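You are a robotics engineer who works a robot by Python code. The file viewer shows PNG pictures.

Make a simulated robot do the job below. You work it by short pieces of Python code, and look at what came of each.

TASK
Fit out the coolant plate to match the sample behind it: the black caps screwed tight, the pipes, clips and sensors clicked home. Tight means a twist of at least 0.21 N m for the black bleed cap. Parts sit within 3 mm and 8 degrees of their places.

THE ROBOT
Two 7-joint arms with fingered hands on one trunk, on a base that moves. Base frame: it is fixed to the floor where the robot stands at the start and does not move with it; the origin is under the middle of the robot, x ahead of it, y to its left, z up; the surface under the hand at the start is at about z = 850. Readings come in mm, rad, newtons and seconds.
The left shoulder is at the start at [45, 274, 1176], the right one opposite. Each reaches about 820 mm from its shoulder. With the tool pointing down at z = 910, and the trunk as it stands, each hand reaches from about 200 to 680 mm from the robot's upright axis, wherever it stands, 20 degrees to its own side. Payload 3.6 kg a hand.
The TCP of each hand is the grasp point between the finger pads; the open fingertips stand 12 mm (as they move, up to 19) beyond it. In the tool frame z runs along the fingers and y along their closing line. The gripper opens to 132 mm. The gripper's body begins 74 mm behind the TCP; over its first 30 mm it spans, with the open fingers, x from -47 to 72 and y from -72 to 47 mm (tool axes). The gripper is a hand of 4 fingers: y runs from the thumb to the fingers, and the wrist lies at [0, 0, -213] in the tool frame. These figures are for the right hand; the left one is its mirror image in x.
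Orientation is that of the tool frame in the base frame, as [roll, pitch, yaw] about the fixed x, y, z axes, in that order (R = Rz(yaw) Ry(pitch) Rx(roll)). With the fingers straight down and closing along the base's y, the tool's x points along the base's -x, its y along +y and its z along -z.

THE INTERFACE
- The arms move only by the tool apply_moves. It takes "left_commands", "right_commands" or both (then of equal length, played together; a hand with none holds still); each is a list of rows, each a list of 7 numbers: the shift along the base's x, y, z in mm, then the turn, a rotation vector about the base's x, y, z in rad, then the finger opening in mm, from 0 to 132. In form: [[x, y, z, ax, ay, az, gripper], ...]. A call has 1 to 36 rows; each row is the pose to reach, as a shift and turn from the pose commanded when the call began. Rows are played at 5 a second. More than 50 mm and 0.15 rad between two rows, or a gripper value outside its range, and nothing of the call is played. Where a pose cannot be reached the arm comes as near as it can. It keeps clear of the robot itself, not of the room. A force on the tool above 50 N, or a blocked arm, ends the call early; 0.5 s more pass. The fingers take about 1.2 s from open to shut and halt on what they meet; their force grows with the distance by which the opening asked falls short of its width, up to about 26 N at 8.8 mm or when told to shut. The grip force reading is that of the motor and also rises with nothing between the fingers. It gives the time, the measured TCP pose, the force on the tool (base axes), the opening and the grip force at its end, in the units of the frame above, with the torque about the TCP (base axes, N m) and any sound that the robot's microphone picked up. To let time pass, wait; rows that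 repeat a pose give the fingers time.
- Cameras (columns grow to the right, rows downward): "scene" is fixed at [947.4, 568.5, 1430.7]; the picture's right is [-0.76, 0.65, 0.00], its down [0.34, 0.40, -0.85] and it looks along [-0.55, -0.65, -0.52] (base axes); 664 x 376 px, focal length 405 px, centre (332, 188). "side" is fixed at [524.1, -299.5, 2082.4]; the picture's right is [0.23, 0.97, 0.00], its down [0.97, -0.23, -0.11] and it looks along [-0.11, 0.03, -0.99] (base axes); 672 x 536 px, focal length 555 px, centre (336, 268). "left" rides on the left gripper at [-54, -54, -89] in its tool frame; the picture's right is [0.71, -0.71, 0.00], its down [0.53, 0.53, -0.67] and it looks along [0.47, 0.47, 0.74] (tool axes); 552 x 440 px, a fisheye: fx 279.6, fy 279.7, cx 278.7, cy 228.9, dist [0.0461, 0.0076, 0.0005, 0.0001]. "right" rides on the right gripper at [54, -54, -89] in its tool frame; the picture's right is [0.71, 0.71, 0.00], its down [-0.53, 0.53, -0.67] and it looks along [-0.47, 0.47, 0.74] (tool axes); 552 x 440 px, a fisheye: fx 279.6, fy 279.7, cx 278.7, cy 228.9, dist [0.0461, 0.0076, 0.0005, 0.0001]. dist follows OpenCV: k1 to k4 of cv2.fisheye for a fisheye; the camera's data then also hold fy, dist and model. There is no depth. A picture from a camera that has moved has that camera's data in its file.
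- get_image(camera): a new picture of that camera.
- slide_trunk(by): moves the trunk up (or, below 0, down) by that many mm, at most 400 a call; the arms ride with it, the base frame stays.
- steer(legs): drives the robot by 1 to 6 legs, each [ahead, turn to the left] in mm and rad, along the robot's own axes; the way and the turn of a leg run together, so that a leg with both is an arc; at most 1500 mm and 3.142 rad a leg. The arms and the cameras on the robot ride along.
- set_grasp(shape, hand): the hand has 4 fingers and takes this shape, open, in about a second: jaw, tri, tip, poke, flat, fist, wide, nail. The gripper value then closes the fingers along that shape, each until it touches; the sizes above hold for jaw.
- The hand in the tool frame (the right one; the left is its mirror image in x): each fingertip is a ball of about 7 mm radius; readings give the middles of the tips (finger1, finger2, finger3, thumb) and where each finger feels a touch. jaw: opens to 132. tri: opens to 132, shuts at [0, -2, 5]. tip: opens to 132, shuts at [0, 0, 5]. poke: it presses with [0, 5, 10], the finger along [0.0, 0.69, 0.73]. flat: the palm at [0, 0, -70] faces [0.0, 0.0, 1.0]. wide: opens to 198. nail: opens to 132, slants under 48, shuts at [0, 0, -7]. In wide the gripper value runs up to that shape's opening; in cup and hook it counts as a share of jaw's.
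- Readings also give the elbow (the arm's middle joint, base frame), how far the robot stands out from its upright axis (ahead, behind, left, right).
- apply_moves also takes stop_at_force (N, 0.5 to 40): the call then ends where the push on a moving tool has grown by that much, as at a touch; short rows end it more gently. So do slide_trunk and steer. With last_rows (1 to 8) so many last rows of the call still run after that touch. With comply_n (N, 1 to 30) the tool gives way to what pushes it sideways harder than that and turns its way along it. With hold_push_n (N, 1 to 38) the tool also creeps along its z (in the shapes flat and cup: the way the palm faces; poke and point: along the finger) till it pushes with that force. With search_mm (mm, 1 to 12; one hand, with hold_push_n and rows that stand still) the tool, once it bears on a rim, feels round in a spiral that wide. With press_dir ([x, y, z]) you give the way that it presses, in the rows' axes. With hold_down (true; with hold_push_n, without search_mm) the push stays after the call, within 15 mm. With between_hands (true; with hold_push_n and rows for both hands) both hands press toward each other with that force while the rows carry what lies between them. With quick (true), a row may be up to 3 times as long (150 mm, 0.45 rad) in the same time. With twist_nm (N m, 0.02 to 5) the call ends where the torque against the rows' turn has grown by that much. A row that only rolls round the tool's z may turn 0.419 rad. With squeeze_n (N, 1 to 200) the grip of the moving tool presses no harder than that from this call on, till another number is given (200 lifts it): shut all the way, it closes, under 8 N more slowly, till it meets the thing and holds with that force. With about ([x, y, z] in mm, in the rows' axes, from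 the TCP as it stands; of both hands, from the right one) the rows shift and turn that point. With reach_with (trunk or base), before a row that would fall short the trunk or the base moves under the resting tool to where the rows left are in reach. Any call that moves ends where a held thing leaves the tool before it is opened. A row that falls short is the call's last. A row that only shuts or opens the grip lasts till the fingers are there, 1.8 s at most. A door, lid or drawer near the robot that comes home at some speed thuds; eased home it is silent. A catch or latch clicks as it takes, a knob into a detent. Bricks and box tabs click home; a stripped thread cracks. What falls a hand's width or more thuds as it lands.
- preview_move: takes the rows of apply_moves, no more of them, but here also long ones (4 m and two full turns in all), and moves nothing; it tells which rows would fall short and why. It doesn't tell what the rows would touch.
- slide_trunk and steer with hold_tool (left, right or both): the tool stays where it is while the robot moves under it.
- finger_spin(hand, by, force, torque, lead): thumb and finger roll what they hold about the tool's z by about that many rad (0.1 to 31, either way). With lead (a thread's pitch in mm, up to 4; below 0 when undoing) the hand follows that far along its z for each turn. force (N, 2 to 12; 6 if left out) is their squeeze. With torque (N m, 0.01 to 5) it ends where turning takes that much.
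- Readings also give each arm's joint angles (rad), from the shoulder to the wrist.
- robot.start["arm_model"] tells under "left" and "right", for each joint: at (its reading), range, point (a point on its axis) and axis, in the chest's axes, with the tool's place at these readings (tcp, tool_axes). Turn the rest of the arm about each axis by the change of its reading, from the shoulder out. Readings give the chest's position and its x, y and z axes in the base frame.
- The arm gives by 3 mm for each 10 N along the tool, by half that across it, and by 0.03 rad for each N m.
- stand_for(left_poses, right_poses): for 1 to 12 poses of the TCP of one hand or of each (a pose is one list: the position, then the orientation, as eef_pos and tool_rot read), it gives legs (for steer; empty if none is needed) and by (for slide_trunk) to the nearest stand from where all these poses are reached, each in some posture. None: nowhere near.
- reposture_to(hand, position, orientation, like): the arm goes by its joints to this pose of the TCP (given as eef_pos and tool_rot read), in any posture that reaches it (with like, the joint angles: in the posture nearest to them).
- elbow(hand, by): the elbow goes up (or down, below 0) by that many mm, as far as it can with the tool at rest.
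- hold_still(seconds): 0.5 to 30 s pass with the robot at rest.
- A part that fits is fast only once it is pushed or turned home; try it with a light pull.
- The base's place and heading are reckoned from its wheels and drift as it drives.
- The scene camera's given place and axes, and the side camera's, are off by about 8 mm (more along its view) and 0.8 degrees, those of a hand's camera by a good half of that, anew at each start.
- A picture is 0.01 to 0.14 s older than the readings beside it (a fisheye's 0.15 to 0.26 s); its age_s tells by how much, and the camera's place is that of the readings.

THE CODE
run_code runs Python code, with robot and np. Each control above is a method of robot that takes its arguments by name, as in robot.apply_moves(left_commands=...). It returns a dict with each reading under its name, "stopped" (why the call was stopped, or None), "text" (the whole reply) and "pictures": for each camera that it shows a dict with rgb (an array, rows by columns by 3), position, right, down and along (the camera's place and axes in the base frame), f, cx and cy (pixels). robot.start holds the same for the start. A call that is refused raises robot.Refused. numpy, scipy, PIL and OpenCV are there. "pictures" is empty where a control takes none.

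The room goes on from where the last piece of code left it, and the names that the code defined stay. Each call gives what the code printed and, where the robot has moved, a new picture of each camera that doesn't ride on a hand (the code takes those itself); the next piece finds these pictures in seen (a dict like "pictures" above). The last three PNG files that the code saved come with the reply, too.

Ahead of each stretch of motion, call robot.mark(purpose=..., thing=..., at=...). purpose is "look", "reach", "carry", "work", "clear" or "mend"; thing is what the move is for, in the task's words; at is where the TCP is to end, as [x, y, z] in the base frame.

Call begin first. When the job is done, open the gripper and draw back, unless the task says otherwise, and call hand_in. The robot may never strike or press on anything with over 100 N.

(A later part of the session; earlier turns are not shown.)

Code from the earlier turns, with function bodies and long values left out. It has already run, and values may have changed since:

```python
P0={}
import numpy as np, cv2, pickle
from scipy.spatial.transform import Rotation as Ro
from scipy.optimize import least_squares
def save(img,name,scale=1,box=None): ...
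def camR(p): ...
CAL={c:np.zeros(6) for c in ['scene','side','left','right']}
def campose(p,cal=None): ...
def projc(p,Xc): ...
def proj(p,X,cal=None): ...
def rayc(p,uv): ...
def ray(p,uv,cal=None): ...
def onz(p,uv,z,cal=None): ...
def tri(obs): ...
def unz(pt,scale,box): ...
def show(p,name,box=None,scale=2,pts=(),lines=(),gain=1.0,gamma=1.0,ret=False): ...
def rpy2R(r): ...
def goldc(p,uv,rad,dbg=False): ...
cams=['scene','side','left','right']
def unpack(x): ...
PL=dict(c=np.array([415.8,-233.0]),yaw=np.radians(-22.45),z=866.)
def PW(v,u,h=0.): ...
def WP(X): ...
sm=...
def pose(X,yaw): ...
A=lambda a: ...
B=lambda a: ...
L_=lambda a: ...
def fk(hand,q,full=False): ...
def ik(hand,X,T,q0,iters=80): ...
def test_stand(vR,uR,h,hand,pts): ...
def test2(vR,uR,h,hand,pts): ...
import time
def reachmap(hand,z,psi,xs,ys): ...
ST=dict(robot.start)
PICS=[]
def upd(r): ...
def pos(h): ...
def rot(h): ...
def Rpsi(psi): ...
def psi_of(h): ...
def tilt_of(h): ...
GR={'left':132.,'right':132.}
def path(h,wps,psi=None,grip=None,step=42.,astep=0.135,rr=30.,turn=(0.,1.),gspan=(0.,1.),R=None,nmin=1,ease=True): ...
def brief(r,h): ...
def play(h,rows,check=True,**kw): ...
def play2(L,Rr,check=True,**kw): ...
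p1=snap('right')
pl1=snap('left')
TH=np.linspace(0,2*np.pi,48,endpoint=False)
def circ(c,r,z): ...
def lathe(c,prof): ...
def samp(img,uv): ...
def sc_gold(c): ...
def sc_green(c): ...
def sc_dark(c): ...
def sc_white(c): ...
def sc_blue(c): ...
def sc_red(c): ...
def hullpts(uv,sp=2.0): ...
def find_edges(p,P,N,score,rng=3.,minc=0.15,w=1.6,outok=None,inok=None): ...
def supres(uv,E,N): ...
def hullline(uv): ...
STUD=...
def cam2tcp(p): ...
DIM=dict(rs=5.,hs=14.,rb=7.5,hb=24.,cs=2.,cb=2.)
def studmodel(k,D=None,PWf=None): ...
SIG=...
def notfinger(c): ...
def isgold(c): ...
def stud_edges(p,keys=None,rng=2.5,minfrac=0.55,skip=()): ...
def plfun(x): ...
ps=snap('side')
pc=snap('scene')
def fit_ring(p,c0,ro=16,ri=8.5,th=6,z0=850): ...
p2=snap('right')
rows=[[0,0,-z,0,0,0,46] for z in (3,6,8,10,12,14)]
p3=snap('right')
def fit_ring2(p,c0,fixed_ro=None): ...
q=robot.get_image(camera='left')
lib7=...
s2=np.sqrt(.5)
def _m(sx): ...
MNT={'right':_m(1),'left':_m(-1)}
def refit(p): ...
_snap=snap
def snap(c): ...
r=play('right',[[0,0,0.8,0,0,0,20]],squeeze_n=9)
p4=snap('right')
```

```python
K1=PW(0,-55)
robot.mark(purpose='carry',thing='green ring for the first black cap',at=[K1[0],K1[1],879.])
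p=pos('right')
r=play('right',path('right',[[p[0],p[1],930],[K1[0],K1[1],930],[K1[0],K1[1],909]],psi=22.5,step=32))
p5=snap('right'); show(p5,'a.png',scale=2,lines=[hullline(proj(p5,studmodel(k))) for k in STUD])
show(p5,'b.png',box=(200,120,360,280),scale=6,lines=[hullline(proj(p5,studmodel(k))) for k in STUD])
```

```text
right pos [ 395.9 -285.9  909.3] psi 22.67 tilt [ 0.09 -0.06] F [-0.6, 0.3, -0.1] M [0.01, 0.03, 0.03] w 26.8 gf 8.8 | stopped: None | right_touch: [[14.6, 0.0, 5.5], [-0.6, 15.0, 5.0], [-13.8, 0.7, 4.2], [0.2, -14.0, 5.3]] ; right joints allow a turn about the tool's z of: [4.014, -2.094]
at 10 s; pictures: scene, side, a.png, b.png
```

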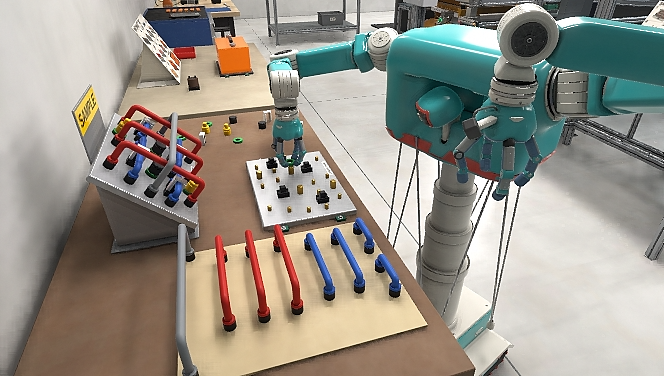

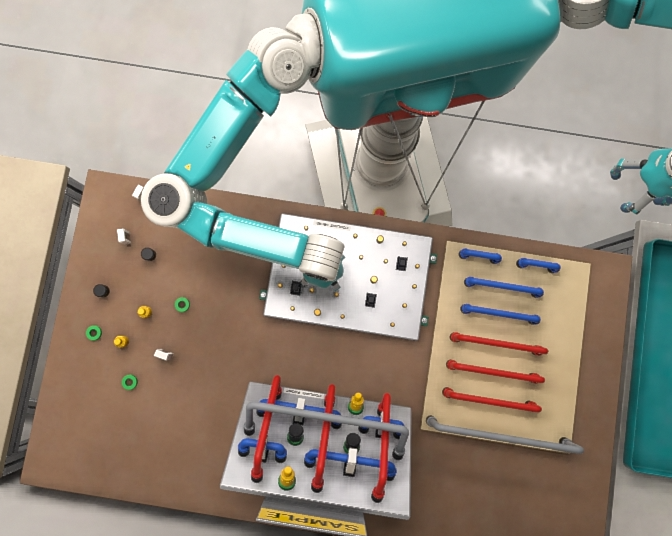

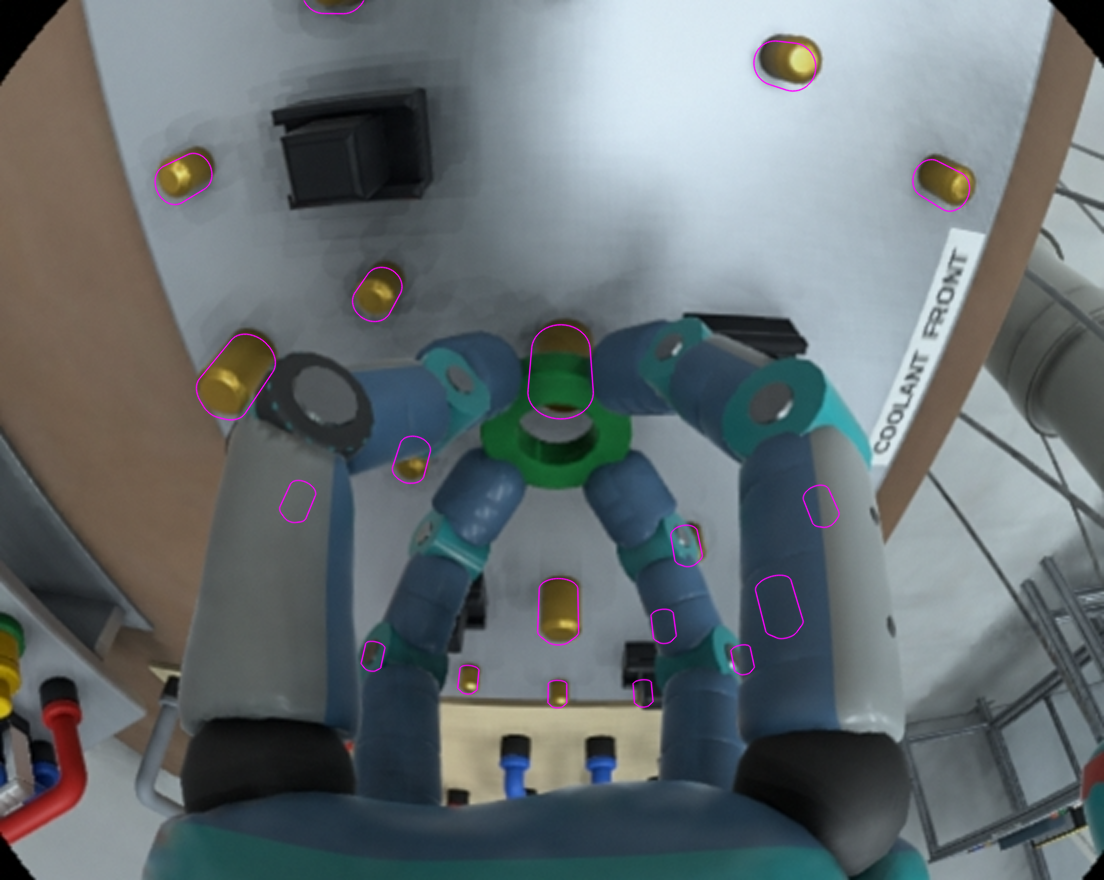

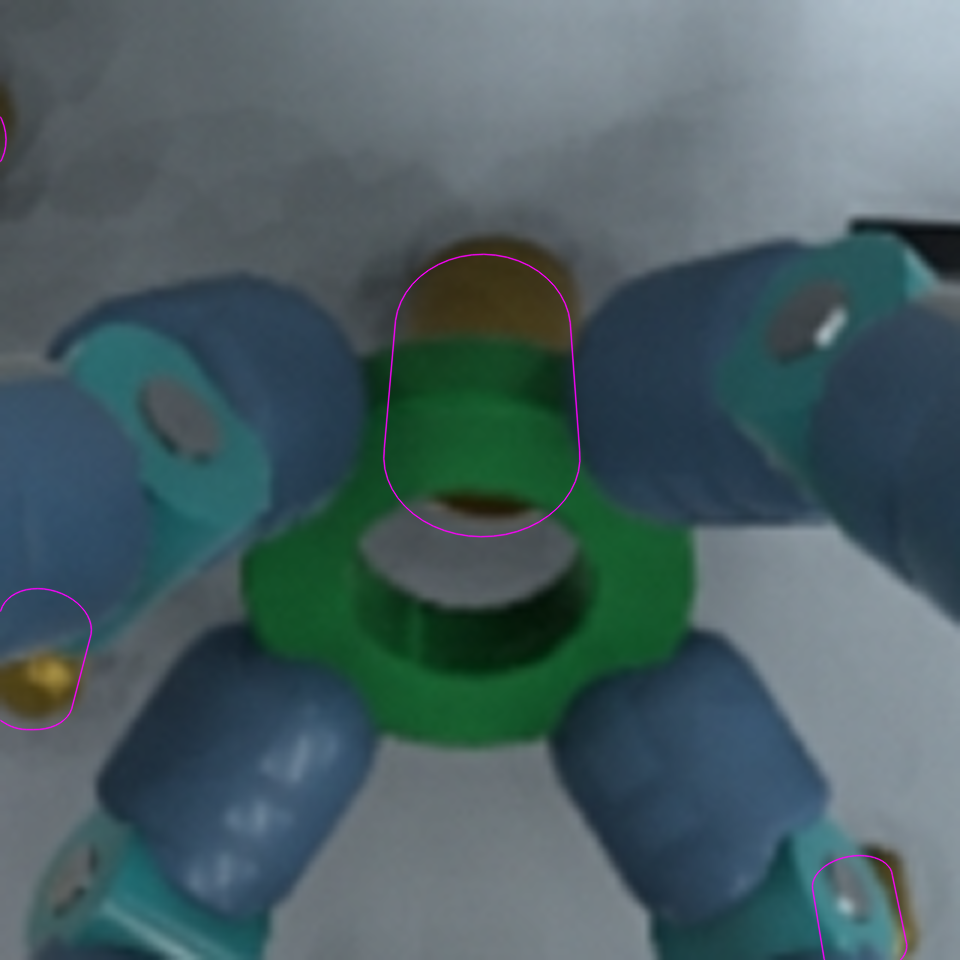

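```python
lib8=r'''
DIM.update(ro=16.,rth=8.,ri=8.5)
def bundle(use,extra=None,iters=3,rng=3.5,verbose=True):
    """extra: list of (pic, name, init xy) for rings lying on the table"""
    dk=['rs','hs','rb','hb','cs','cb','ro','rth']
    extra=extra or []; en=sorted(set(n for _,n,_ in extra)); exy={n:np.array(xy,float) for _,n,xy in extra}
    hp=[p['id'] for p in use if p['cam'] in('left','right')]
    dn=np.zeros((len(hp),6)); bias=np.zeros(4)
    for it in range(iters):
        ED=[stud_edges(p,rng=rng if it==0 else 2.5,skip=p.get('skip',())) for p in use]
        EX=[]
        for p,n,_ in extra:
            P,N=hullpts(proj(p,lathe([*exy[n],850],[(DIM['ro'],0),(DIM['ro'],DIM['rth'])])),2.5)
            EX.append((p,n)+find_edges(p,P,N,sc_green,rng=rng+1,outok=notfinger))
        n0=40; n1=n0+2*len(en)
        def un(x): return {c:x[6*i:6*i+6] for i,c in enumerate(cams)},x[24:28],dict(zip(dk,x[28:36])),x[36:40],dict(zip(en,x[n0:n1].reshape(-1,2))),x[n1:].reshape(-1,6)
        def res(x):
            cal,pl,D,bias,ex,dn=un(x); f=plfun(pl); r=[]
            Ms={k:studmodel(k,D,f) for k in STUD}
            cc=lambda p:cal[p['cam']]+(dn[hp.index(p['id'])] if p['id'] in hp else 0)
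            for p,ed in zip(use,ED):
                if not ed: continue
                c,R=campose(p,cc(p))
                for k,E,N in ed: r.append((supres(projc(p,(Ms[k]-c)@R),E,N)-bias[cams.index(p['cam'])])/0.6)
            for p,n,E,N in EX:
                r.append(supres(proj(p,lathe([*ex[n],850],[(D['ro'],0),(D['ro'],D['rth'])]),cc(p)),E,N)/0.6)
            r+= [cal[c]/SIG[c] for c in cams]+[bias/0.3,(dn/[.4,.4,.4,.0012,.0012,.0012]).ravel(),np.array([D['ro']-16,D['rth']-8])/1.]
            return np.concatenate(r)
        x0=np.r_[np.concatenate([CAL[c] for c in cams]),PL['c'],PL['yaw'],PL['z'],[DIM[k] for k in dk],bias,np.ravel([exy[n] for n in en]),dn.ravel()]
        s=least_squares(res,x0,loss='soft_l1',x_scale='jac',max_nfev=25)
        cal,pl,D,bias,ex,dn=un(s.x)
        for c in cams: CAL[c]=cal[c].copy()
        PL.update(c=pl[:2].copy(),yaw=pl[2],z=pl[3]); DIM.update(D); exy.update(ex)
    if verbose:
        print([len(e) for e in ED],np.std(res(s.x))*0.6)
        for c in cams: print(c,cal[c][:3].round(2),np.degrees(cal[c][3:]).round(2))
        print(PL['c'].round(2),round(PL['z'],2),np.degrees(PL['yaw']).round(2),{k:round(float(v),2) for k,v in DIM.items()},bias.round(2),exy)
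        print(np.c_[dn[:,:3].round(2),np.degrees(dn[:,3:]).round(2)])
        print('sd',np.sqrt(np.diag(np.linalg.inv(s.jac.T@s.jac)))[18:28].round(3))
'''
open('lib.py','a').write(lib8); exec(lib8)
p5['skip']=('K1',)
t0=time.time()
bundle([ps,pc,P0['left'],P0['right'],p1,pl1,p2,p3,p5],[(p,'ring1',(302,-439)) for p in (P0['right'],p1,p2,p3)][1:]+[(P0['side'],'ring1',(302,-439))][:0],rng=4.5)
print(time.time()-t0)
show(p5,'a.png',scale=2,lines=[hullline(proj(p5,studmodel(k))) for k in STUD])
```

```text
[20, 19, 6, 20, 13, 2, 3, 3, 8] 0.35852251407611974
scene [-0.65 -6.51  7.02] [-0.16 -0.82  0.03]
side [ 1.   -0.36 -0.31] [ 0.02  0.33 -0.03]
left [ 1.25 -0.75 -6.67] [0.02 0.16 0.16]
right [-0.11 -3.94  1.74] [-0.38 -0.23 -0.34]
[ 415.52 -236.43] 866.0 -22.42 {'rs': 4.83, 'hs': 13.01, 'rb': 7.72, 'hb': 22.19, 'cs': 2.08, 'cb': 2.14, 'ro': 15.96, 'rth': 7.72, 'ri': 8.5} [-0.19  0.67 -0.13 -0.31] {'ring1': array([ 301.21318218, -441.95052522])}
[[ 0.1   0.02 -0.03 -0.01  0.02  0.02]
 [ 0.15 -0.24  0.64 -0.04  0.02  0.1 ]
 [ 0.14  0.16 -0.52  0.04 -0.01  0.04]
 [-0.08 -0.04 -0.    0.01 -0.01 -0.01]
 [-0.38  0.29  0.05  0.01 -0.   -0.02]
 [ 0.2  -0.2  -0.7  -0.03  0.   -0.02]
 [-0.2  -0.05  0.41  0.01 -0.02 -0.14]]
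sd [1.412e+00 9.830e-01 9.690e-01 1.000e-03 2.000e-03 2.000e-03 1.251e+00
 1.262e+00 2.000e-03 6.090e-01]
25.33011293411255
at 10 s; pictures: a.png
```

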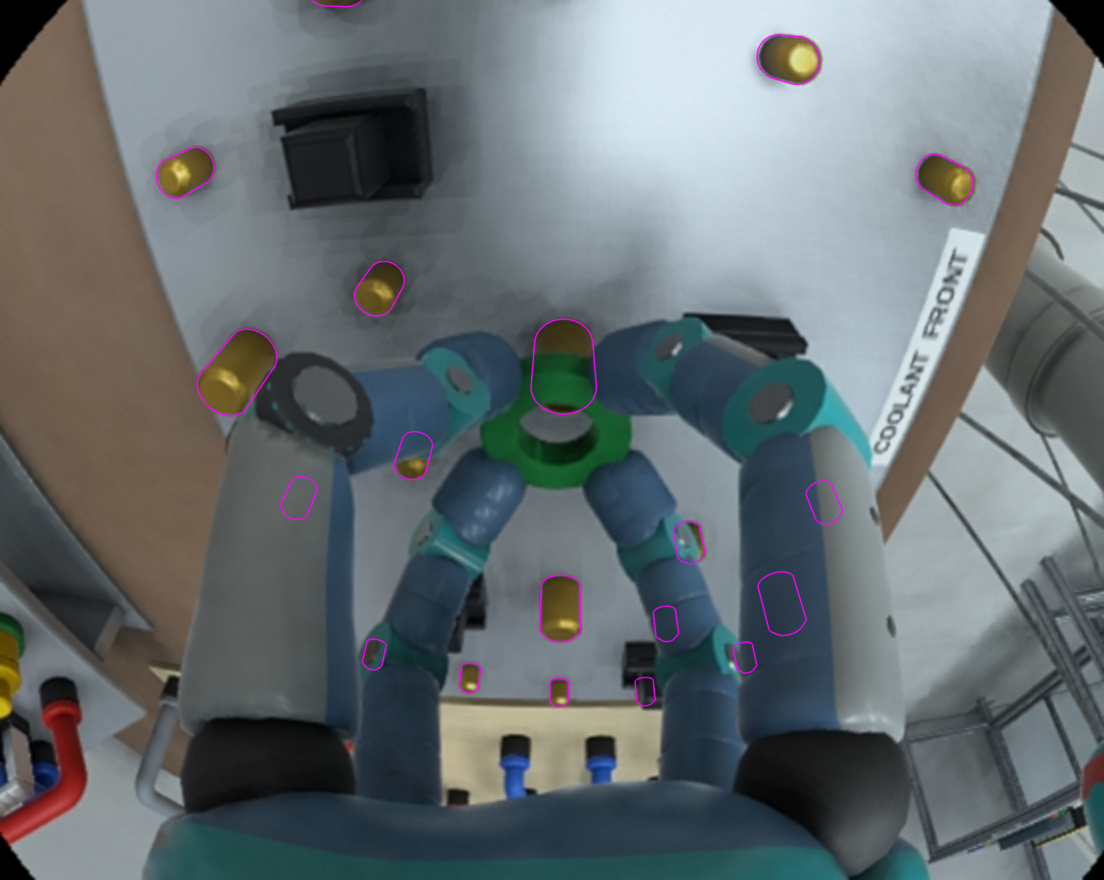

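```python
src=lib8.replace("def bundle(use,extra=None,iters=3,rng=3.5,verbose=True):","def bundle(use,extra=None,iters=3,rng=3.5,verbose=True,pri={}):").replace("            return np.concatenate(r)\n","            r+=[(ex[n]-pri[n])/0.4 for n in pri]\n            return np.concatenate(r)\n").replace("DIM.update(ro=16.,rth=8.,ri=8.5)\n","")
open('lib.py','a').write(src); exec(src)
g=p4['tcp']+p4['T']@[0.2,0.4,0]
bundle([ps,pc,P0['left'],P0['right'],p1,pl1,p2,p3,p4,p5],[(p,'ring1',(301.2,-442)) for p in (p1,p2,p3)]+[(p4,'ring1b',(301.2,-442))],iters=2,pri={'ring1b':g[:2]})
lib9=r'''
def local_plate(p,skip=(),keys=None,rng=3.,verbose=True,iters=3):
    """plate pose as seen in this one picture (x,y,yaw,z), tilt taken from the readings"""
    x=np.r_[PL['c'],PL['yaw'],PL['z']]; x00=x.copy(); keep=dict(PL)
    for it in range(iters):
        PL.update(c=x[:2].copy(),yaw=x[2],z=x[3])
        ed=stud_edges(p,keys=keys,rng=rng if it==0 else 2.5,skip=skip)
        def res(x):
            f=plfun(x); r=[(supres(proj(p,studmodel(k,DIM,f)),E,N)-BIAS[p['cam']])/0.6 for k,E,N in ed]
            return np.concatenate(r+[(x-x00)/[5,5,.01,1.0]])
        x=least_squares(res,x,loss='soft_l1',x_scale=[1,1,.005,1]).x
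    PL.update(keep)
    if verbose: print('studs',[k for k,_,_ in ed],'shift',(x-x00)[[0,1,3]].round(2),'yaw',np.degrees(x[2]-x00[2]).round(2),'rms',(np.std(res(x))*0.6).round(2))
    return x
BIAS={'scene':-0.2,'side':0.66,'left':-0.13,'right':-0.3}
def circ3(c,r,tl):
    Rm=Ro.from_rotvec([tl[0],tl[1],0]).as_matrix()
    return np.asarray(c)+np.c_[r*np.cos(TH),r*np.sin(TH),0*TH]@Rm.T
def held_ring(p,dbg=None):
    """centre of the held ring's top face (base frame), from the hole's rim and the outer rim"""
    x=np.r_[p['tcp']+p['T']@[0,0,5.5],0,0,DIM['ri']]; x0=x.copy()
    G=lambda c:np.log(c[...,1]+8)*0.5+sc_green(c)
    for it in range(4):
        P,N=hullpts(proj(p,circ3(x[:3],x[5],x[3:5])),1.5)
        Ei,Ni=find_edges(p,P,-N,G,rng=5 if it==0 else 2.5,minc=0.15,inok=lambda c:sc_green(c)>0.4); Ni=-Ni
        P,N=hullpts(proj(p,circ3(x[:3],DIM['ro'],x[3:5])),1.5)
        Eo,No=find_edges(p,P,N,G,rng=4 if it==0 else 2.5,minc=0.12,inok=lambda c:sc_green(c)>0.4,outok=notfinger)
        f=lambda x:np.r_[supres(proj(p,circ3(x[:3],x[5],x[3:5])),Ei,Ni)/.5,supres(proj(p,circ3(x[:3],DIM['ro'],x[3:5])),Eo,No)/.5,(x[2]-x0[2])/0.5,x[3:5]/0.03]
        x=least_squares(f,x,loss='soft_l1',x_scale=[1,1,1,.03,.03,1]).x
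    if dbg: show(p,dbg,box=(220,160,340,260),scale=8,lines=[hullline(proj(p,circ3(x[:3],r,x[3:5]))) for r in (x[5],DIM['ro'])],pts=list(Ei)+list(Eo))
    print('ring in tool',(p['T'].T@(x[:3]-p['tcp'])).round(2),'tilt',np.degrees(x[3:5]).round(1),'ri',x[5].round(2))
    return x
'''
open('lib.py','a').write(lib9); exec(lib9)
xp=local_plate(p5,skip=('K1',)); xr=held_ring(p5,'a.png')
print('need',(plfun(xp)(*STUD['K1'])-xr[:3]).round(2))
```

```text
[20, 19, 6, 20, 13, 2, 3, 3, 3, 8] 0.3490598544051765
scene [ 0.77 -5.14  4.97] [-0.14 -0.8  -0.04]
side [ 1.77 -0.54 -0.17] [ 0.03  0.42 -0.07]
left [-0.23 -0.06 -6.09] [-0.07  0.16  0.04]
right [ 0.76 -2.02  3.17] [-0.38 -0.2  -0.38]
[ 415.63 -233.61] 866.07 -22.39 {'rs': 4.83, 'hs': 13.07, 'rb': 7.74, 'hb': 22.14, 'cs': 2.11, 'cb': 2.04, 'ro': 16.03, 'rth': 7.59, 'ri': 8.5} [-0.2   0.66 -0.16 -0.35] {'ring1': array([ 301.46339425, -439.1400192 ]), 'ring1b': array([ 301.41093991, -438.50393654])}
[[ 0.09  0.18  0.03 -0.04  0.01  0.05]
 [ 0.79 -0.43  0.54 -0.03  0.05  0.13]
 [ 0.09  0.25 -0.3   0.04 -0.01  0.05]
 [-0.09 -0.18 -0.07  0.04 -0.   -0.05]
 [-0.42  0.38  0.18  0.02 -0.01 -0.01]
 [ 0.14 -0.15 -0.53 -0.03  0.   -0.02]
 [-0.14 -0.14 -0.31 -0.03 -0.01 -0.03]
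 [-0.16  0.05  0.66  0.01 -0.03 -0.12]]
sd [0.495 0.461 0.816 0.001 0.001 0.002 0.52  0.708 0.002 0.578]
studs ['K2', 'S2', 'bl1a', 'bl2b', 'bs2b', 'gb', 'r1f', 'r1n'] shift [-0.42 -0.35  0.48] yaw -0.1 rms 0.36
ring in tool [-0.14  0.18  5.27] tilt [0.4 0.7] ri 8.45
need [ -1.8    0.9  -37.49]
at 10 s; pictures: a.png
```

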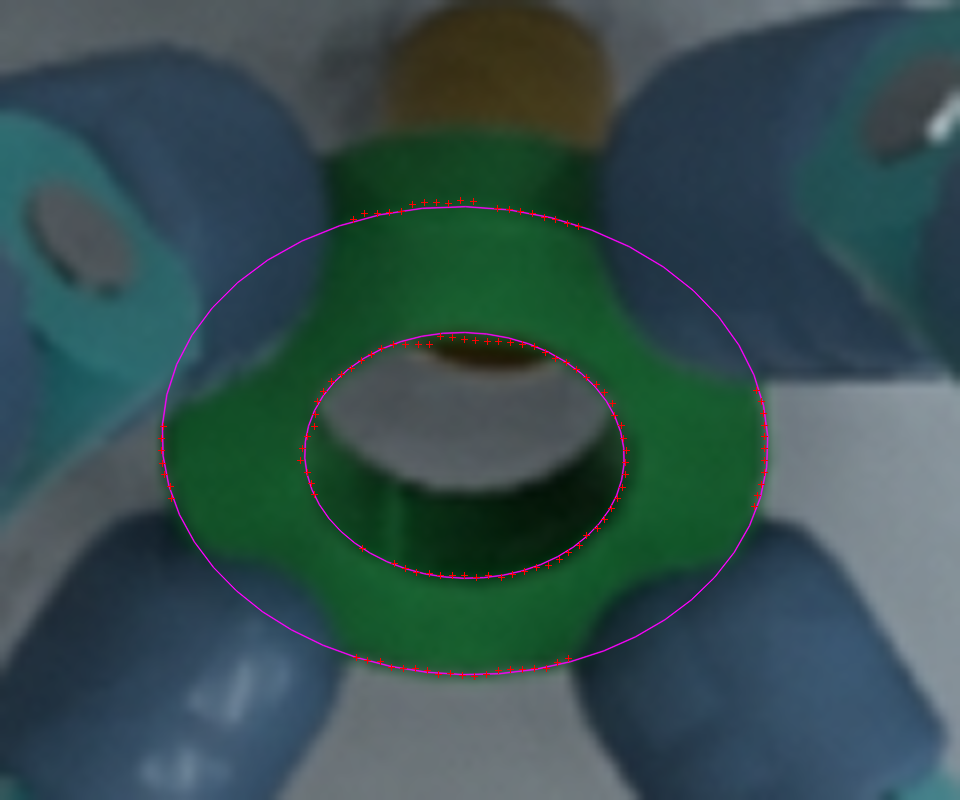

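```python
dx,dy=-1.7,0.9
rows=[[dx,dy,-z,0,0,0,20] for z in (3,7,11,15,19,23,27,29.5,31.5)]
r=play('right',rows,stop_at_force=3)
p6=snap('right'); show(p6,'a.png',box=(180,120,380,290),scale=5)
```

```text
right pos [ 395.  -284.5  877.2] psi 22.84 tilt [ 0.22 -0.07] F [0.1, 0.2, 1.8] M [0.01, 0.04, -0.03] w 27.1 gf 8.4 | stopped: None | right_touch: [[15.0, 0.4, 5.4], [-0.2, 16.5, 5.9], [-14.7, -0.1, 3.0], [0.2, -14.6, 4.7]] ; right joints allow a turn about the tool's z of: [4.014, -2.094]
at 12 s; pictures: scene, side, a.png
```

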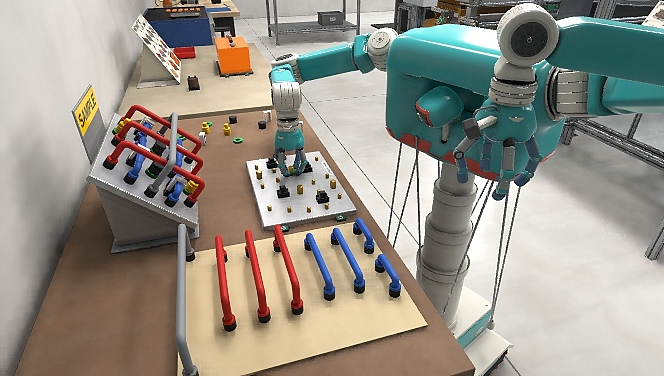

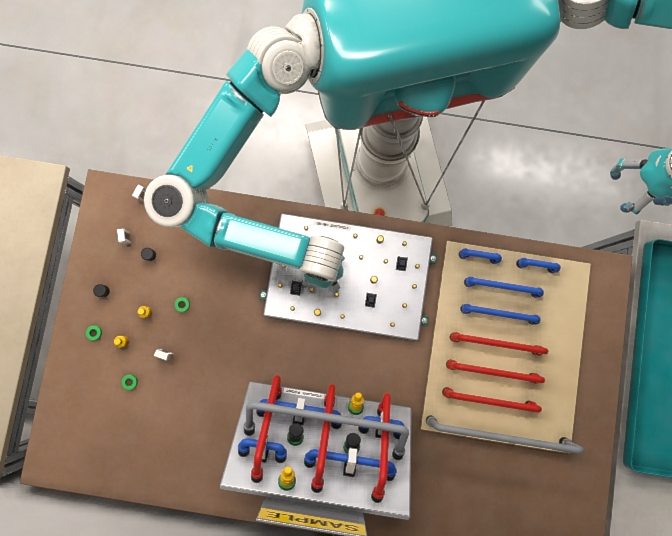

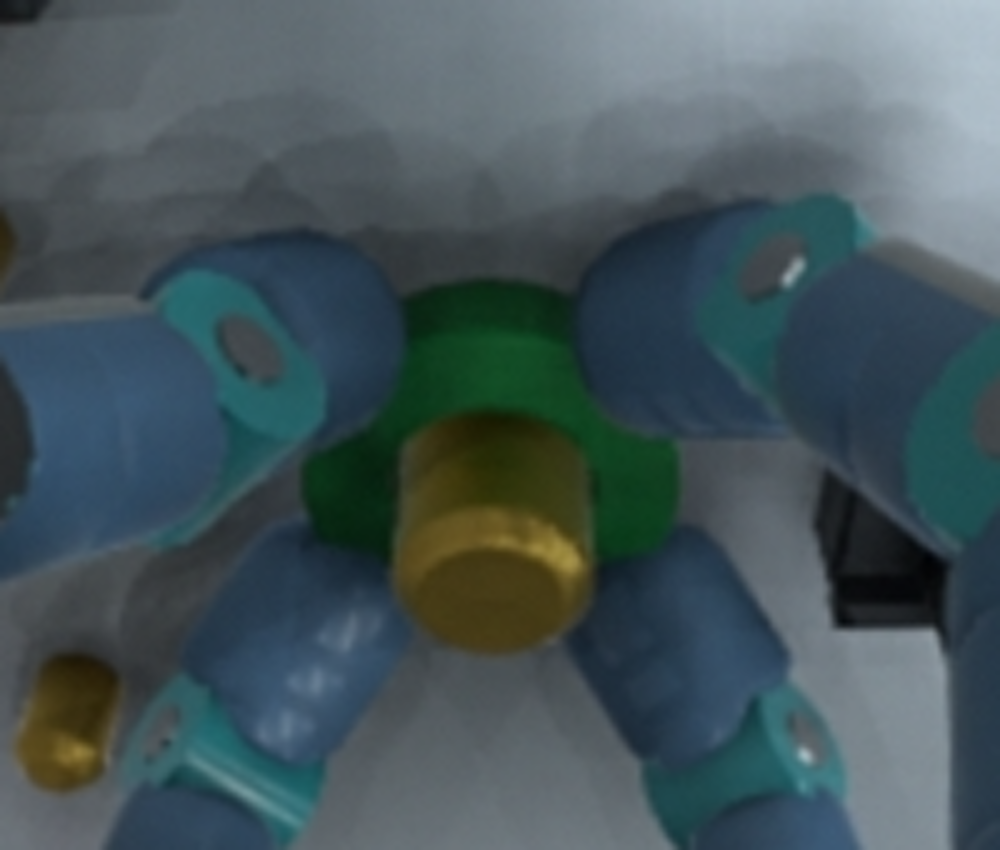

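```python
def ontool(p,uv,axis,val):
    c,d=ray(p,np.array(uv,float)); c=p['T'].T@(c-p['tcp']); d=p['T'].T@d
    return c+d*(val-c[axis])/d[axis]
for p,pts_ in ((p5,[(771,401),(669,346)]),(p1,[(836,379),(732,304)]),(P0['right'],[(892,366),(863,226)])):
    print([ontool(p,unz(a,2,(0,0)),1,-9).round(1) for a in pts_],p['tips'][0])
def sc_yellow(c): return (c[...,0]*0.5+c[...,1]*0.5-c[...,2])/(c.sum(-1)/3+25)
def fit_lathe(pics,c0,prof,score,z0=850,rng=2.5,free=(),minc=0.15,outok=None,inok=None,iters=3,bias=None):
    """prof(params)->list of (r,h); returns x,y,params"""
    x=np.r_[c0[0],c0[1],list(free)]
    M=lambda x:lathe([x[0],x[1],z0],prof(*x[2:]))
    for it in range(iters):
        ed=[]
        for p in pics:
            P,N=hullpts(proj(p,M(x)),1.5); ed.append((p,)+find_edges(p,P,N,score,rng=rng,minc=minc,outok=outok,inok=inok))
        f=lambda x:np.concatenate([supres(proj(p,M(x)),E,N) for p,E,N in ed]+[(x[2:]-np.array(list(free)))/5.])
        x=least_squares(f,x,loss='soft_l1',f_scale=0.3).x
    return x
LOOSE={}
for k,(a,b) in sm.items():
    X=tri([(ps,unz(a,4,(60,170))),(pc,unz(b,5,(70,85)))]); LOOSE[k]=X; print(k,X.round(1),WP(X).round(1))
for k in ('ring2','ring3','ring4'):
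    x=fit_lathe([ps],LOOSE[k],lambda r:[(r,0),(r,8)],sc_green,free=[16]); print(k,x.round(1)); LOOSE[k]=np.r_[x[:2],858]
for k in ('cap1top','cap2top'):
    x=fit_lathe([ps,pc],LOOSE[k],lambda r,h:[(r,0),(r,h)],sc_dark,free=[15,22]); print(k,x.round(1)); LOOSE[k]=np.r_[x[:2],850+x[3]]
for k in ('sen1top','sen2top'):
    x=fit_lathe([ps,pc],LOOSE[k],lambda r,h,r2,h2:[(r,0),(r,h),(r2,h2)],sc_yellow,free=[13,26,7,42]); print(k,x.round(1))
```

```text
[array([ 45.3,  -9. , -34.2]), array([34.5, -9. , -9.6])] [18.6 -0.3  4.6]
[array([ 53.2,  -9. , -37.2]), array([ 46.5,  -9. , -10.9])] [33.3  0.3  5.8]
[array([ 59. ,  -9. , -40.4]), array([ 68.5,  -9. , -15. ])] [71.7 -0.3  4.6]
ring1 [ 302.  -438.8  857.1] [ -26.9 -232.9   -9. ]
ring2 [ 391.8 -604.8  857.5] [ 119.4 -352.3   -8.5]
ring3 [ 407.8 -803.6  858.4] [ 209.8 -530.    -7.6]
ring4 [ 531.5 -749.1  857. ] [ 303.5 -432.5   -9.1]
cap1top [ 266.7 -652.8  872.4] [  21.9 -444.3    6.3]
cap2top [ 322.  -769.3  870.7] [ 117.5 -530.9    4.7]
sen1top [ 389.7 -684.2  889.6] [ 147.6 -426.5   23.6]
sen2top [ 440.7 -745.6  887.8] [ 218.2 -463.9   21.8]
clip1top [ 489.4 -657.9  893.3] [ 229.8 -364.1   27.2]
clip2top [ 218.5 -695.1  889.1] [  -6.5 -501.8   23. ]
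ring2 [ 391.4 -606.4   15.4]
ring3 [ 407.9 -806.5   15.4]
ring4 [ 530.4 -750.6   15.5]
cap1top [ 266.2 -654.5   13.8   22.5]
cap2top [ 322.  -771.4   14.4   17.2]
sen1top [ 388.9 -687.9   11.7   18.5    5.3   31.3]
sen2top [ 440.3 -748.2   10.9   24.2    6.2   32.7]
at 12 s; pictures: none, as the robot has not moved
```

```python
def release_and_go(h,open_to,up,wps,psi,grip,step=42.,pre=1,**kw):
    p=pos(h); GR[h]=open_to
    rows=path(h,[[p[0],p[1],up]]+wps,psi=psi,grip=grip,step=step,turn=(0.25,0.85),gspan=(0.25,0.7),**kw)
    return np.r_[[[0,0,0,0,0,0,open_to]]*pre,rows]
robot.mark(purpose='clear',thing='green ring for the first black cap',at=list(pos('right')+[0,0,45]))
r=play('right',[[0,0,0,0,0,0,44]])
X=np.array([391.5,-605.8])
robot.mark(purpose='reach',thing='green ring for the second black cap',at=[*X,863.])
p=pos('right')
r=play('right',path('right',[[p[0],p[1],935],[*X,935],[*X,868]],psi=22.5,grip=46,gspan=(0.3,0.6)))
p7=snap('right'); show(p7,'a.png',scale=2)
x=fit_lathe([p7],X,lambda r:[(r,0),(r,7.7)],sc_green,free=[16],rng=5,outok=notfinger); print(x.round(2),(x[:2]-pos('right')[:2]).round(2))
```

```text
right pos [ 395.1 -284.3  877.5] psi 22.84 tilt [ 0.07 -0.01] F [0.4, 0.1, -0.8] M [0.02, 0.0, 0.03] w 46.3 gf 9.0 | stopped: None | right joints allow a turn about the tool's z of: [4.014, -2.094]
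right pos [ 390.6 -606.5  870. ] psi 22.84 tilt [-0.03 -0.36] F [0.3, -0.2, -0.6] M [-0.02, -0.02, -0.01] w 45.3 gf 0.0 | stopped: None | right joints allow a turn about the tool's z of: [4.887, -1.047]
[ 393.19 -605.09   16.23] [2.59 1.41]
at 16 s; pictures: scene, side, a.png
```

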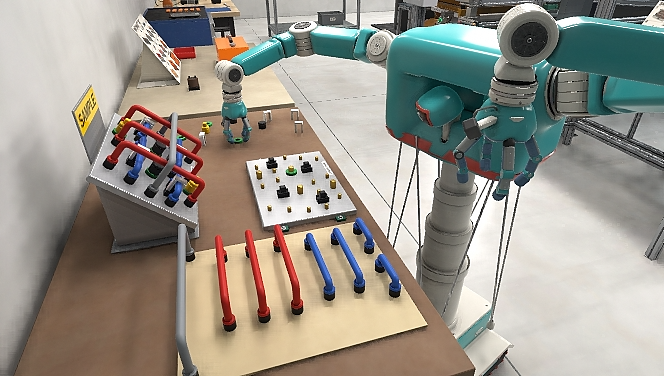

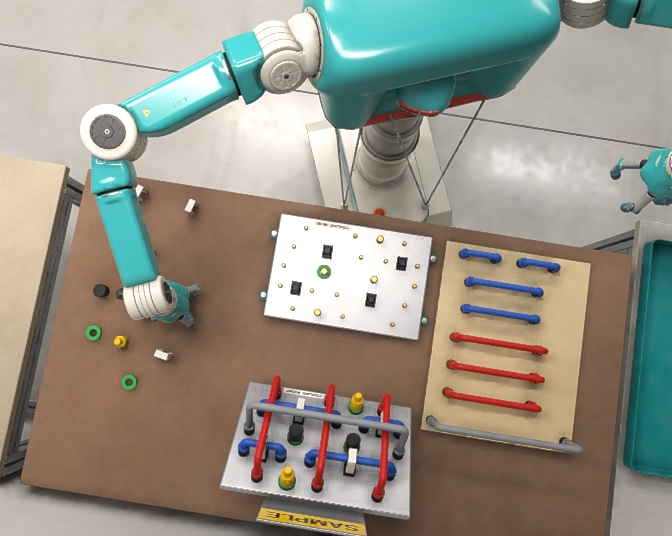

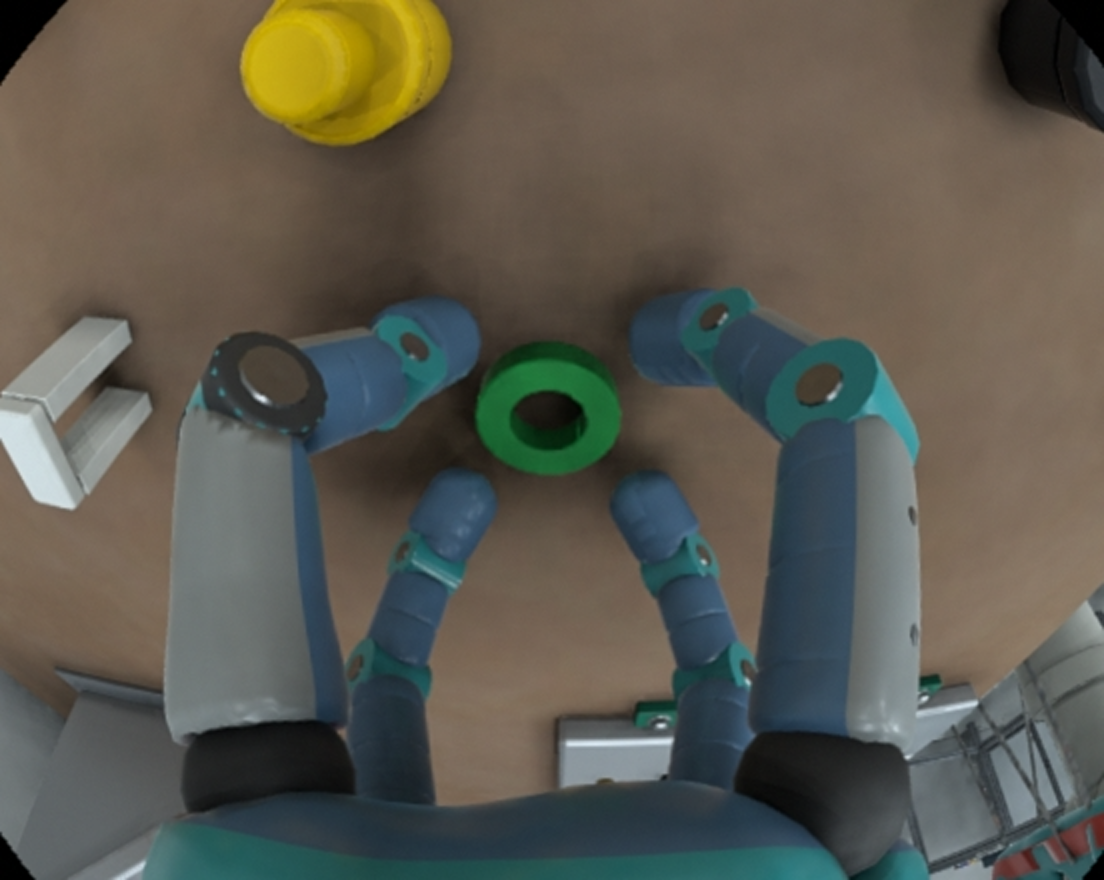

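```python
d=[2.3,1.2]
r=play('right',[[*d,-4.5,0,0,0,46],[*d,-7.2,0,0,0,46],[*d,-7.2,0,0,0,20]],squeeze_n=9)
def ntouch(h,r):
    t=r.get(h+'_touch'); return t
print(ntouch('right',r))
assert 25<ST['right_width']<34
K2=PW(0,55)
robot.mark(purpose='carry',thing='green ring for the second black cap',at=[K2[0],K2[1],878.])
p=pos('right')
r=play('right',path('right',[[p[0],p[1],935],[K2[0],K2[1],935],[K2[0],K2[1],909]],psi=22.5,step=40))
p8=snap('right')
xp=local_plate(p8,skip=('K2','K1')); xr=held_ring(p8,'a.png')
need=plfun(xp)(*STUD['K2'])-xr[:3]; print('need',need.round(2))
show(p8,'b.png',scale=2,lines=[hullline(proj(p8,studmodel(k,DIM,plfun(xp)))) for k in STUD])
```

```text
right pos [ 393.7 -604.9  861.6] psi 22.61 tilt [-0.16 -0.35] F [-0.4, 0.3, 0.7] M [0.03, -0.01, 0.0] w 28.4 gf 9.1 | stopped: None | right_touch: [[14.9, -0.6, 3.8], [0.6, 16.0, 5.2], [-14.9, 0.2, 4.2], [-1.6, -14.7, 4.6]] ; right joints allow a turn about the tool's z of: [4.887, -1.047]
[[14.9, -0.6, 3.8], [0.6, 16.0, 5.2], [-14.9, 0.2, 4.2], [-1.6, -14.7, 4.6]]
right pos [ 436.6 -182.9  907.3] psi 22.15 tilt [0.44 0.14] F [1.2, 0.1, -0.6] M [0.03, 0.0, 0.01] w 28.0 gf 8.6 | stopped: None | right_touch: [[15.7, -1.1, 3.8], [0.7, 16.5, 5.2], [-14.4, 1.4, 3.9], [-0.6, -14.0, 4.8]] ; right joints allow a turn about the tool's z of: [3.84, -2.269]
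studs [] shift [0. 0. 0.] yaw 0.0 rms 0.0
ring in tool [-0.43  0.4   5.11] tilt [ 1.1 -0.5] ri 8.45
need [ -0.31  -0.41 -36.13]
at 21 s; pictures: scene, side, a.png, b.png
```

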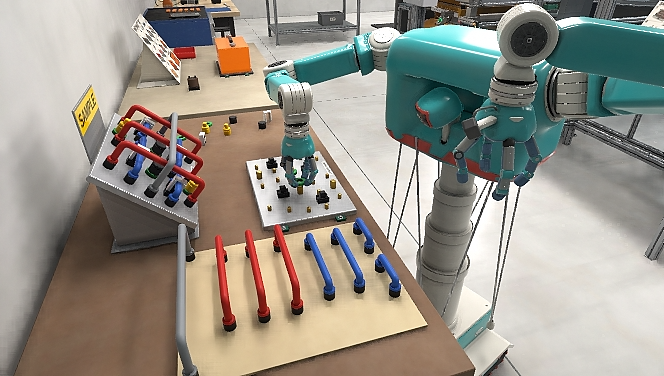

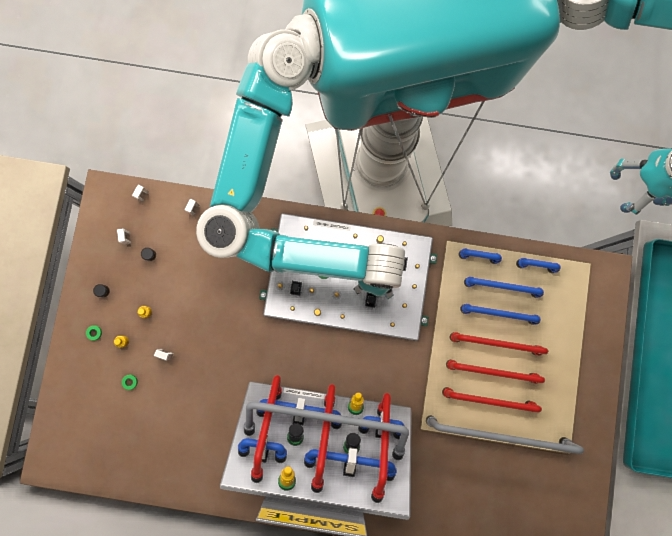

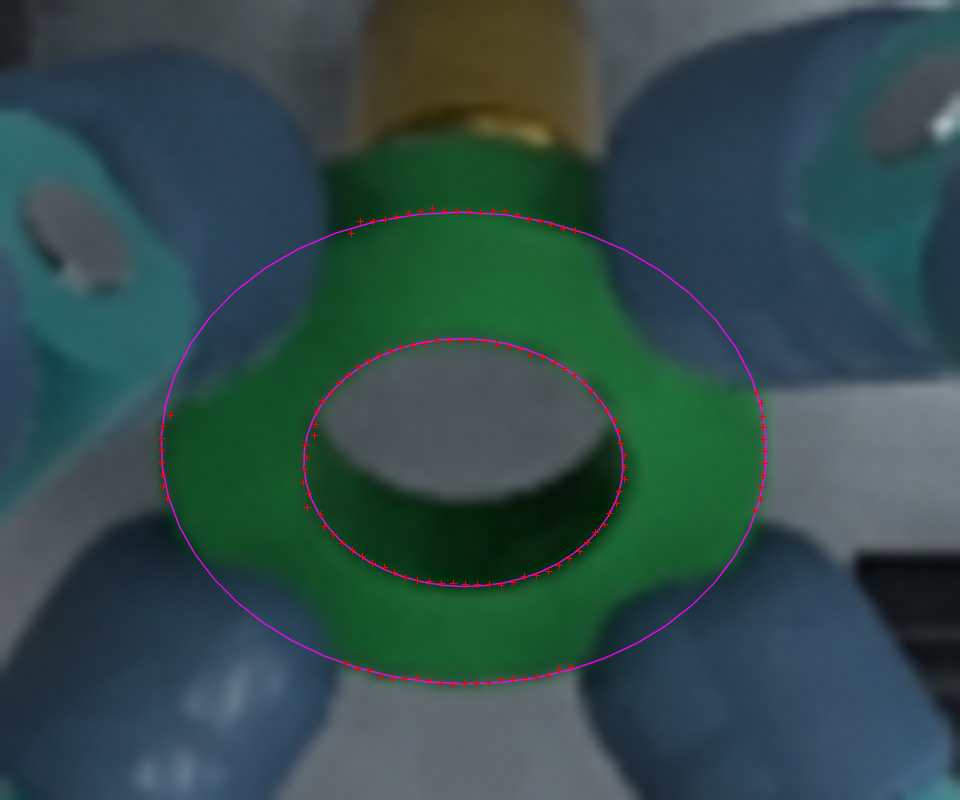

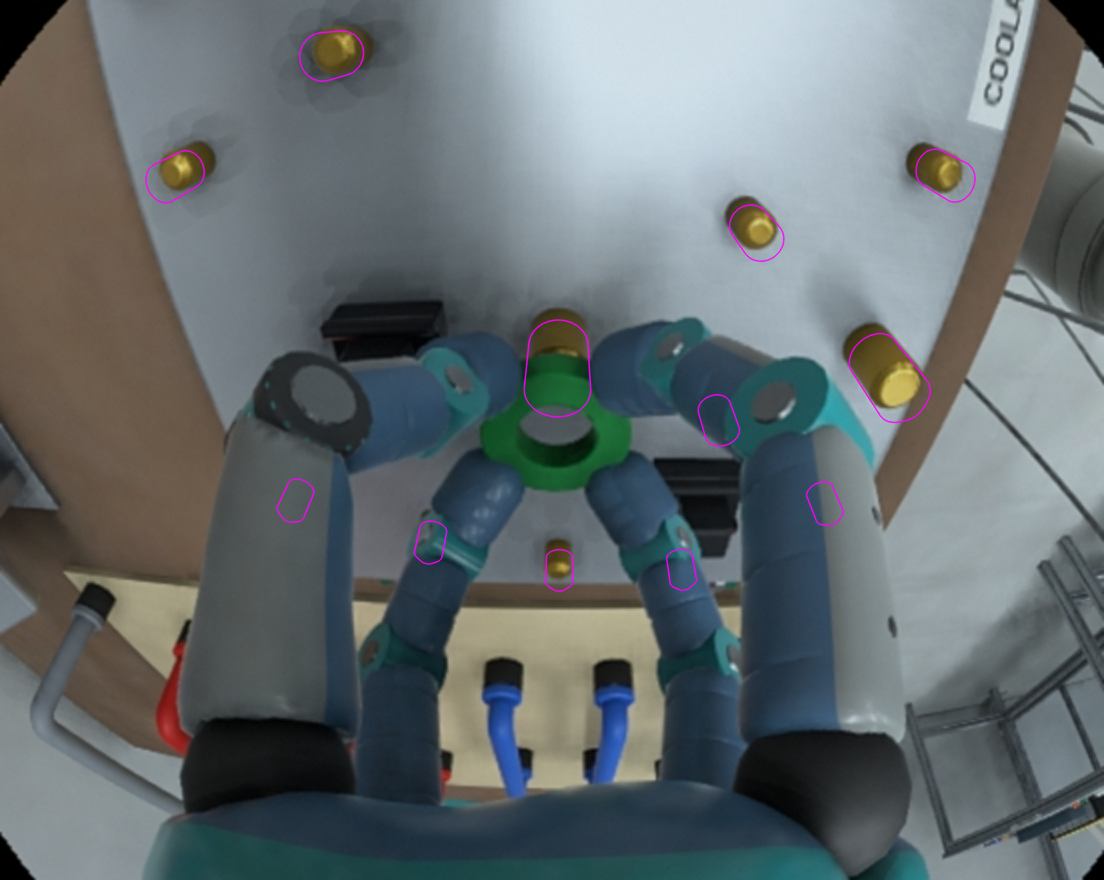

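```python
print(p8['age_s'],[ (p['id'],p['age_s']) for p in PICS if p['cam']=='right'])
time.sleep(0.5)
p8=snap('right'); print(p8['pos_given'],p8['position'].round(1))
xp=local_plate(p8,skip=('K2','K1'),rng=5); xr=held_ring(p8)
need=plfun(xp)(*STUD['K2'])-xr[:3]; print('need',need.round(2))
show(p8,'b.png',scale=2,lines=[hullline(proj(p8,studmodel(k,DIM,plfun(xp)))) for k in STUD])
```

```text
0.182 [(3, 0.185), (4, 0.207), (8, 0.207), (9, 0.205), (10, 0.2), (11, 0.199), (12, 0.178), (13, 0.209), (14, 0.202), (15, 0.182)]
[ 406.5 -252.1  997.5] [ 406.3 -253.5  995.9]
studs ['S1', 'bl1b', 'bl2a', 'gb', 'r2f', 'r2n'] shift [-0.65 -0.45 -5.59] yaw -0.26 rms 0.41
ring in tool [-0.44  0.43  5.13] tilt [ 1.1 -0.5] ri 8.45
need [ -0.73  -0.98 -41.7 ]
at 21 s; pictures: b.png
```

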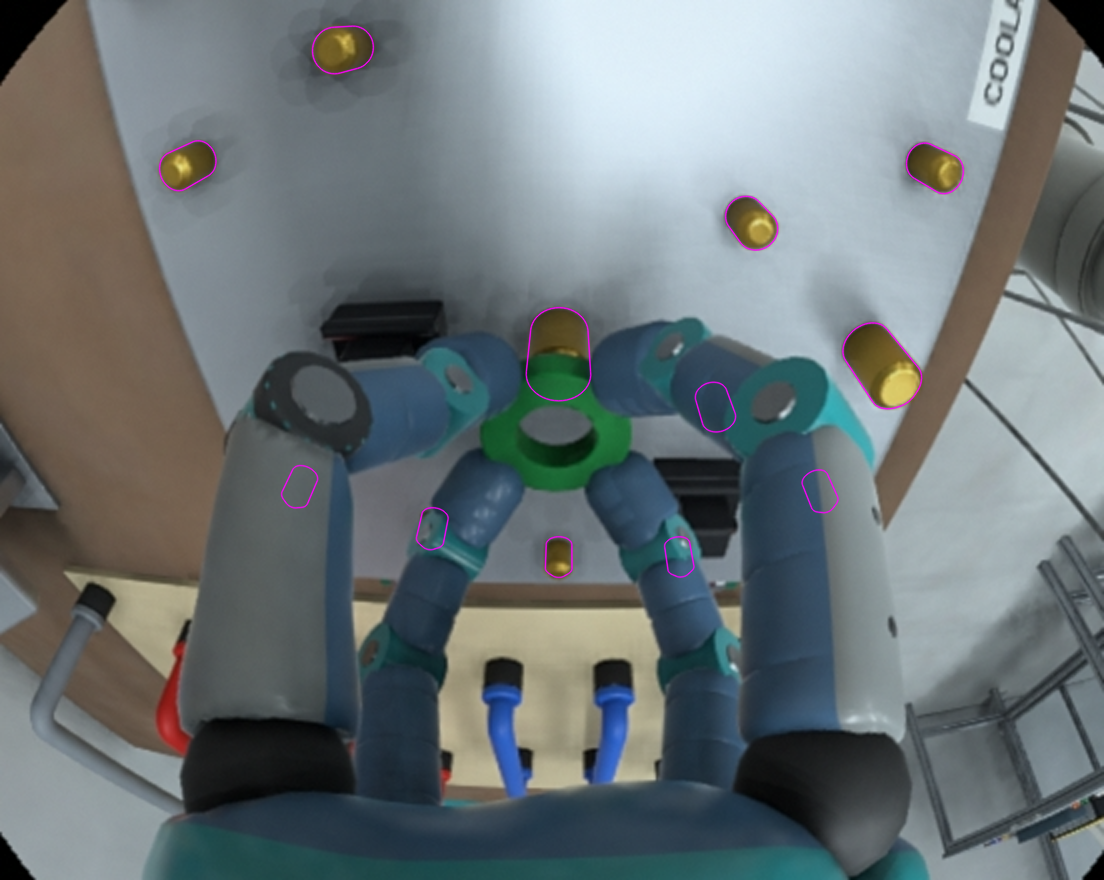

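```python
r=upd(robot.hold_still(seconds=0.5)); brief(r,'right'); print(ST['chest position'],ST['chest axes'],ST['right_joint angles'])
p8=snap('right'); print(p8['pos_given'],p8['position'].round(1))
xp=local_plate(p8,skip=('K2','K1'),rng=6); xr=held_ring(p8)
need=plfun(xp)(*STUD['K2'])-xr[:3]; print('need',need.round(2))
```

```text
right pos [ 436.5 -182.9  907.5] psi 22.15 tilt [0.44 0.14] F [-0.5, -0.1, -0.8] M [0.0, -0.02, 0.0] w 28.0 gf 8.9 | stopped: None | right_touch: [[14.8, -1.9, 4.2], [1.6, 15.0, 5.0], [-15.1, 0.2, 3.8], [-0.3, -14.1, 5.3]]
[6.2, 0.7, 1146.8] [[0.9996, 0.0001, -0.0296], [-0.0001, 1.0, -0.0001], [0.0296, 0.0001, 0.9996]] [1.115, 0.817, -0.974, 1.874, 1.354, -1.716, -0.759]
[ 406.5 -252.1  997.7] [ 406.2 -253.5  996.1]
studs ['S1', 'bl1b', 'bl2a', 'gb', 'r2f', 'r2n'] shift [-0.36 -0.15 -0.06] yaw 0.02 rms 0.27
ring in tool [-0.46  0.45  5.09] tilt [ 0.6 -0.6] ri 8.45
need [ -0.59  -0.6  -36.41]
at 22 s; pictures: scene, side
```

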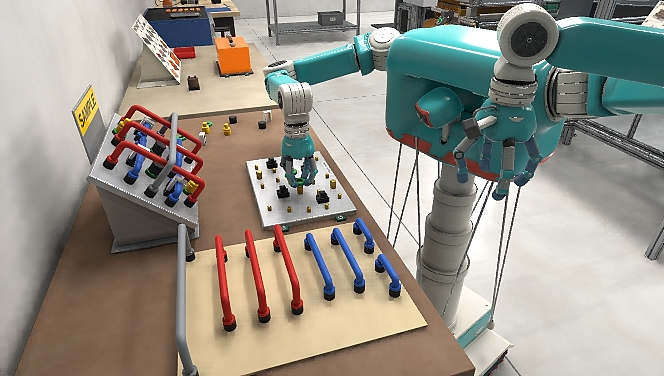

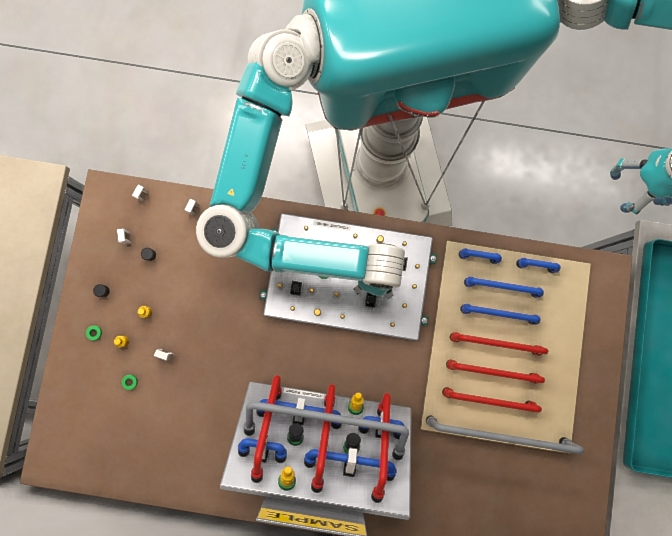

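```python
_path=path
def path(h,wps,soft=True,**kw):
    rows=_path(h,wps,**kw)
    if soft and len(rows)<36:
        prev=rows[-2] if len(rows)>1 else np.r_[np.zeros(6),rows[-1][6]]
        d=rows[-1,:3]-prev[:3]; n=np.linalg.norm(d)
        if n>1.5:
            pen=rows[-1].copy(); pen[:3]-=d/n*0.6
            rows=np.r_[rows[:-1],[pen],[rows[-1]]]
    return rows
dx,dy=-0.6,-0.6
rows=[[dx,dy,-z,0,0,0,20] for z in (3,7,11,15,19,23,26.5,29,30.5)]
r=play('right',rows,stop_at_force=3)
p9=snap('right'); show(p9,'a.png',box=(180,120,380,290),scale=5)
show(p7,'b.png',box=(100,0,250,90),scale=7); show(p7,'c.png',box=(0,140,110,270),scale=7)
```

```text
right pos [ 435.8 -181.7  878.7] psi 22.15 tilt [0.44 0.14] F [0.6, 2.0, 1.0] M [0.02, -0.01, 0.03] w 28.0 gf 8.9 | stopped: None | right_touch: [[15.7, -0.3, 4.7], [1.7, 16.0, 4.1], [-14.5, 0.7, 4.1], [-1.0, -13.4, 3.5]] ; right joints allow a turn about the tool's z of: [3.84, -2.269]
at 24 s; pictures: scene, side, a.png, b.png, c.png
```

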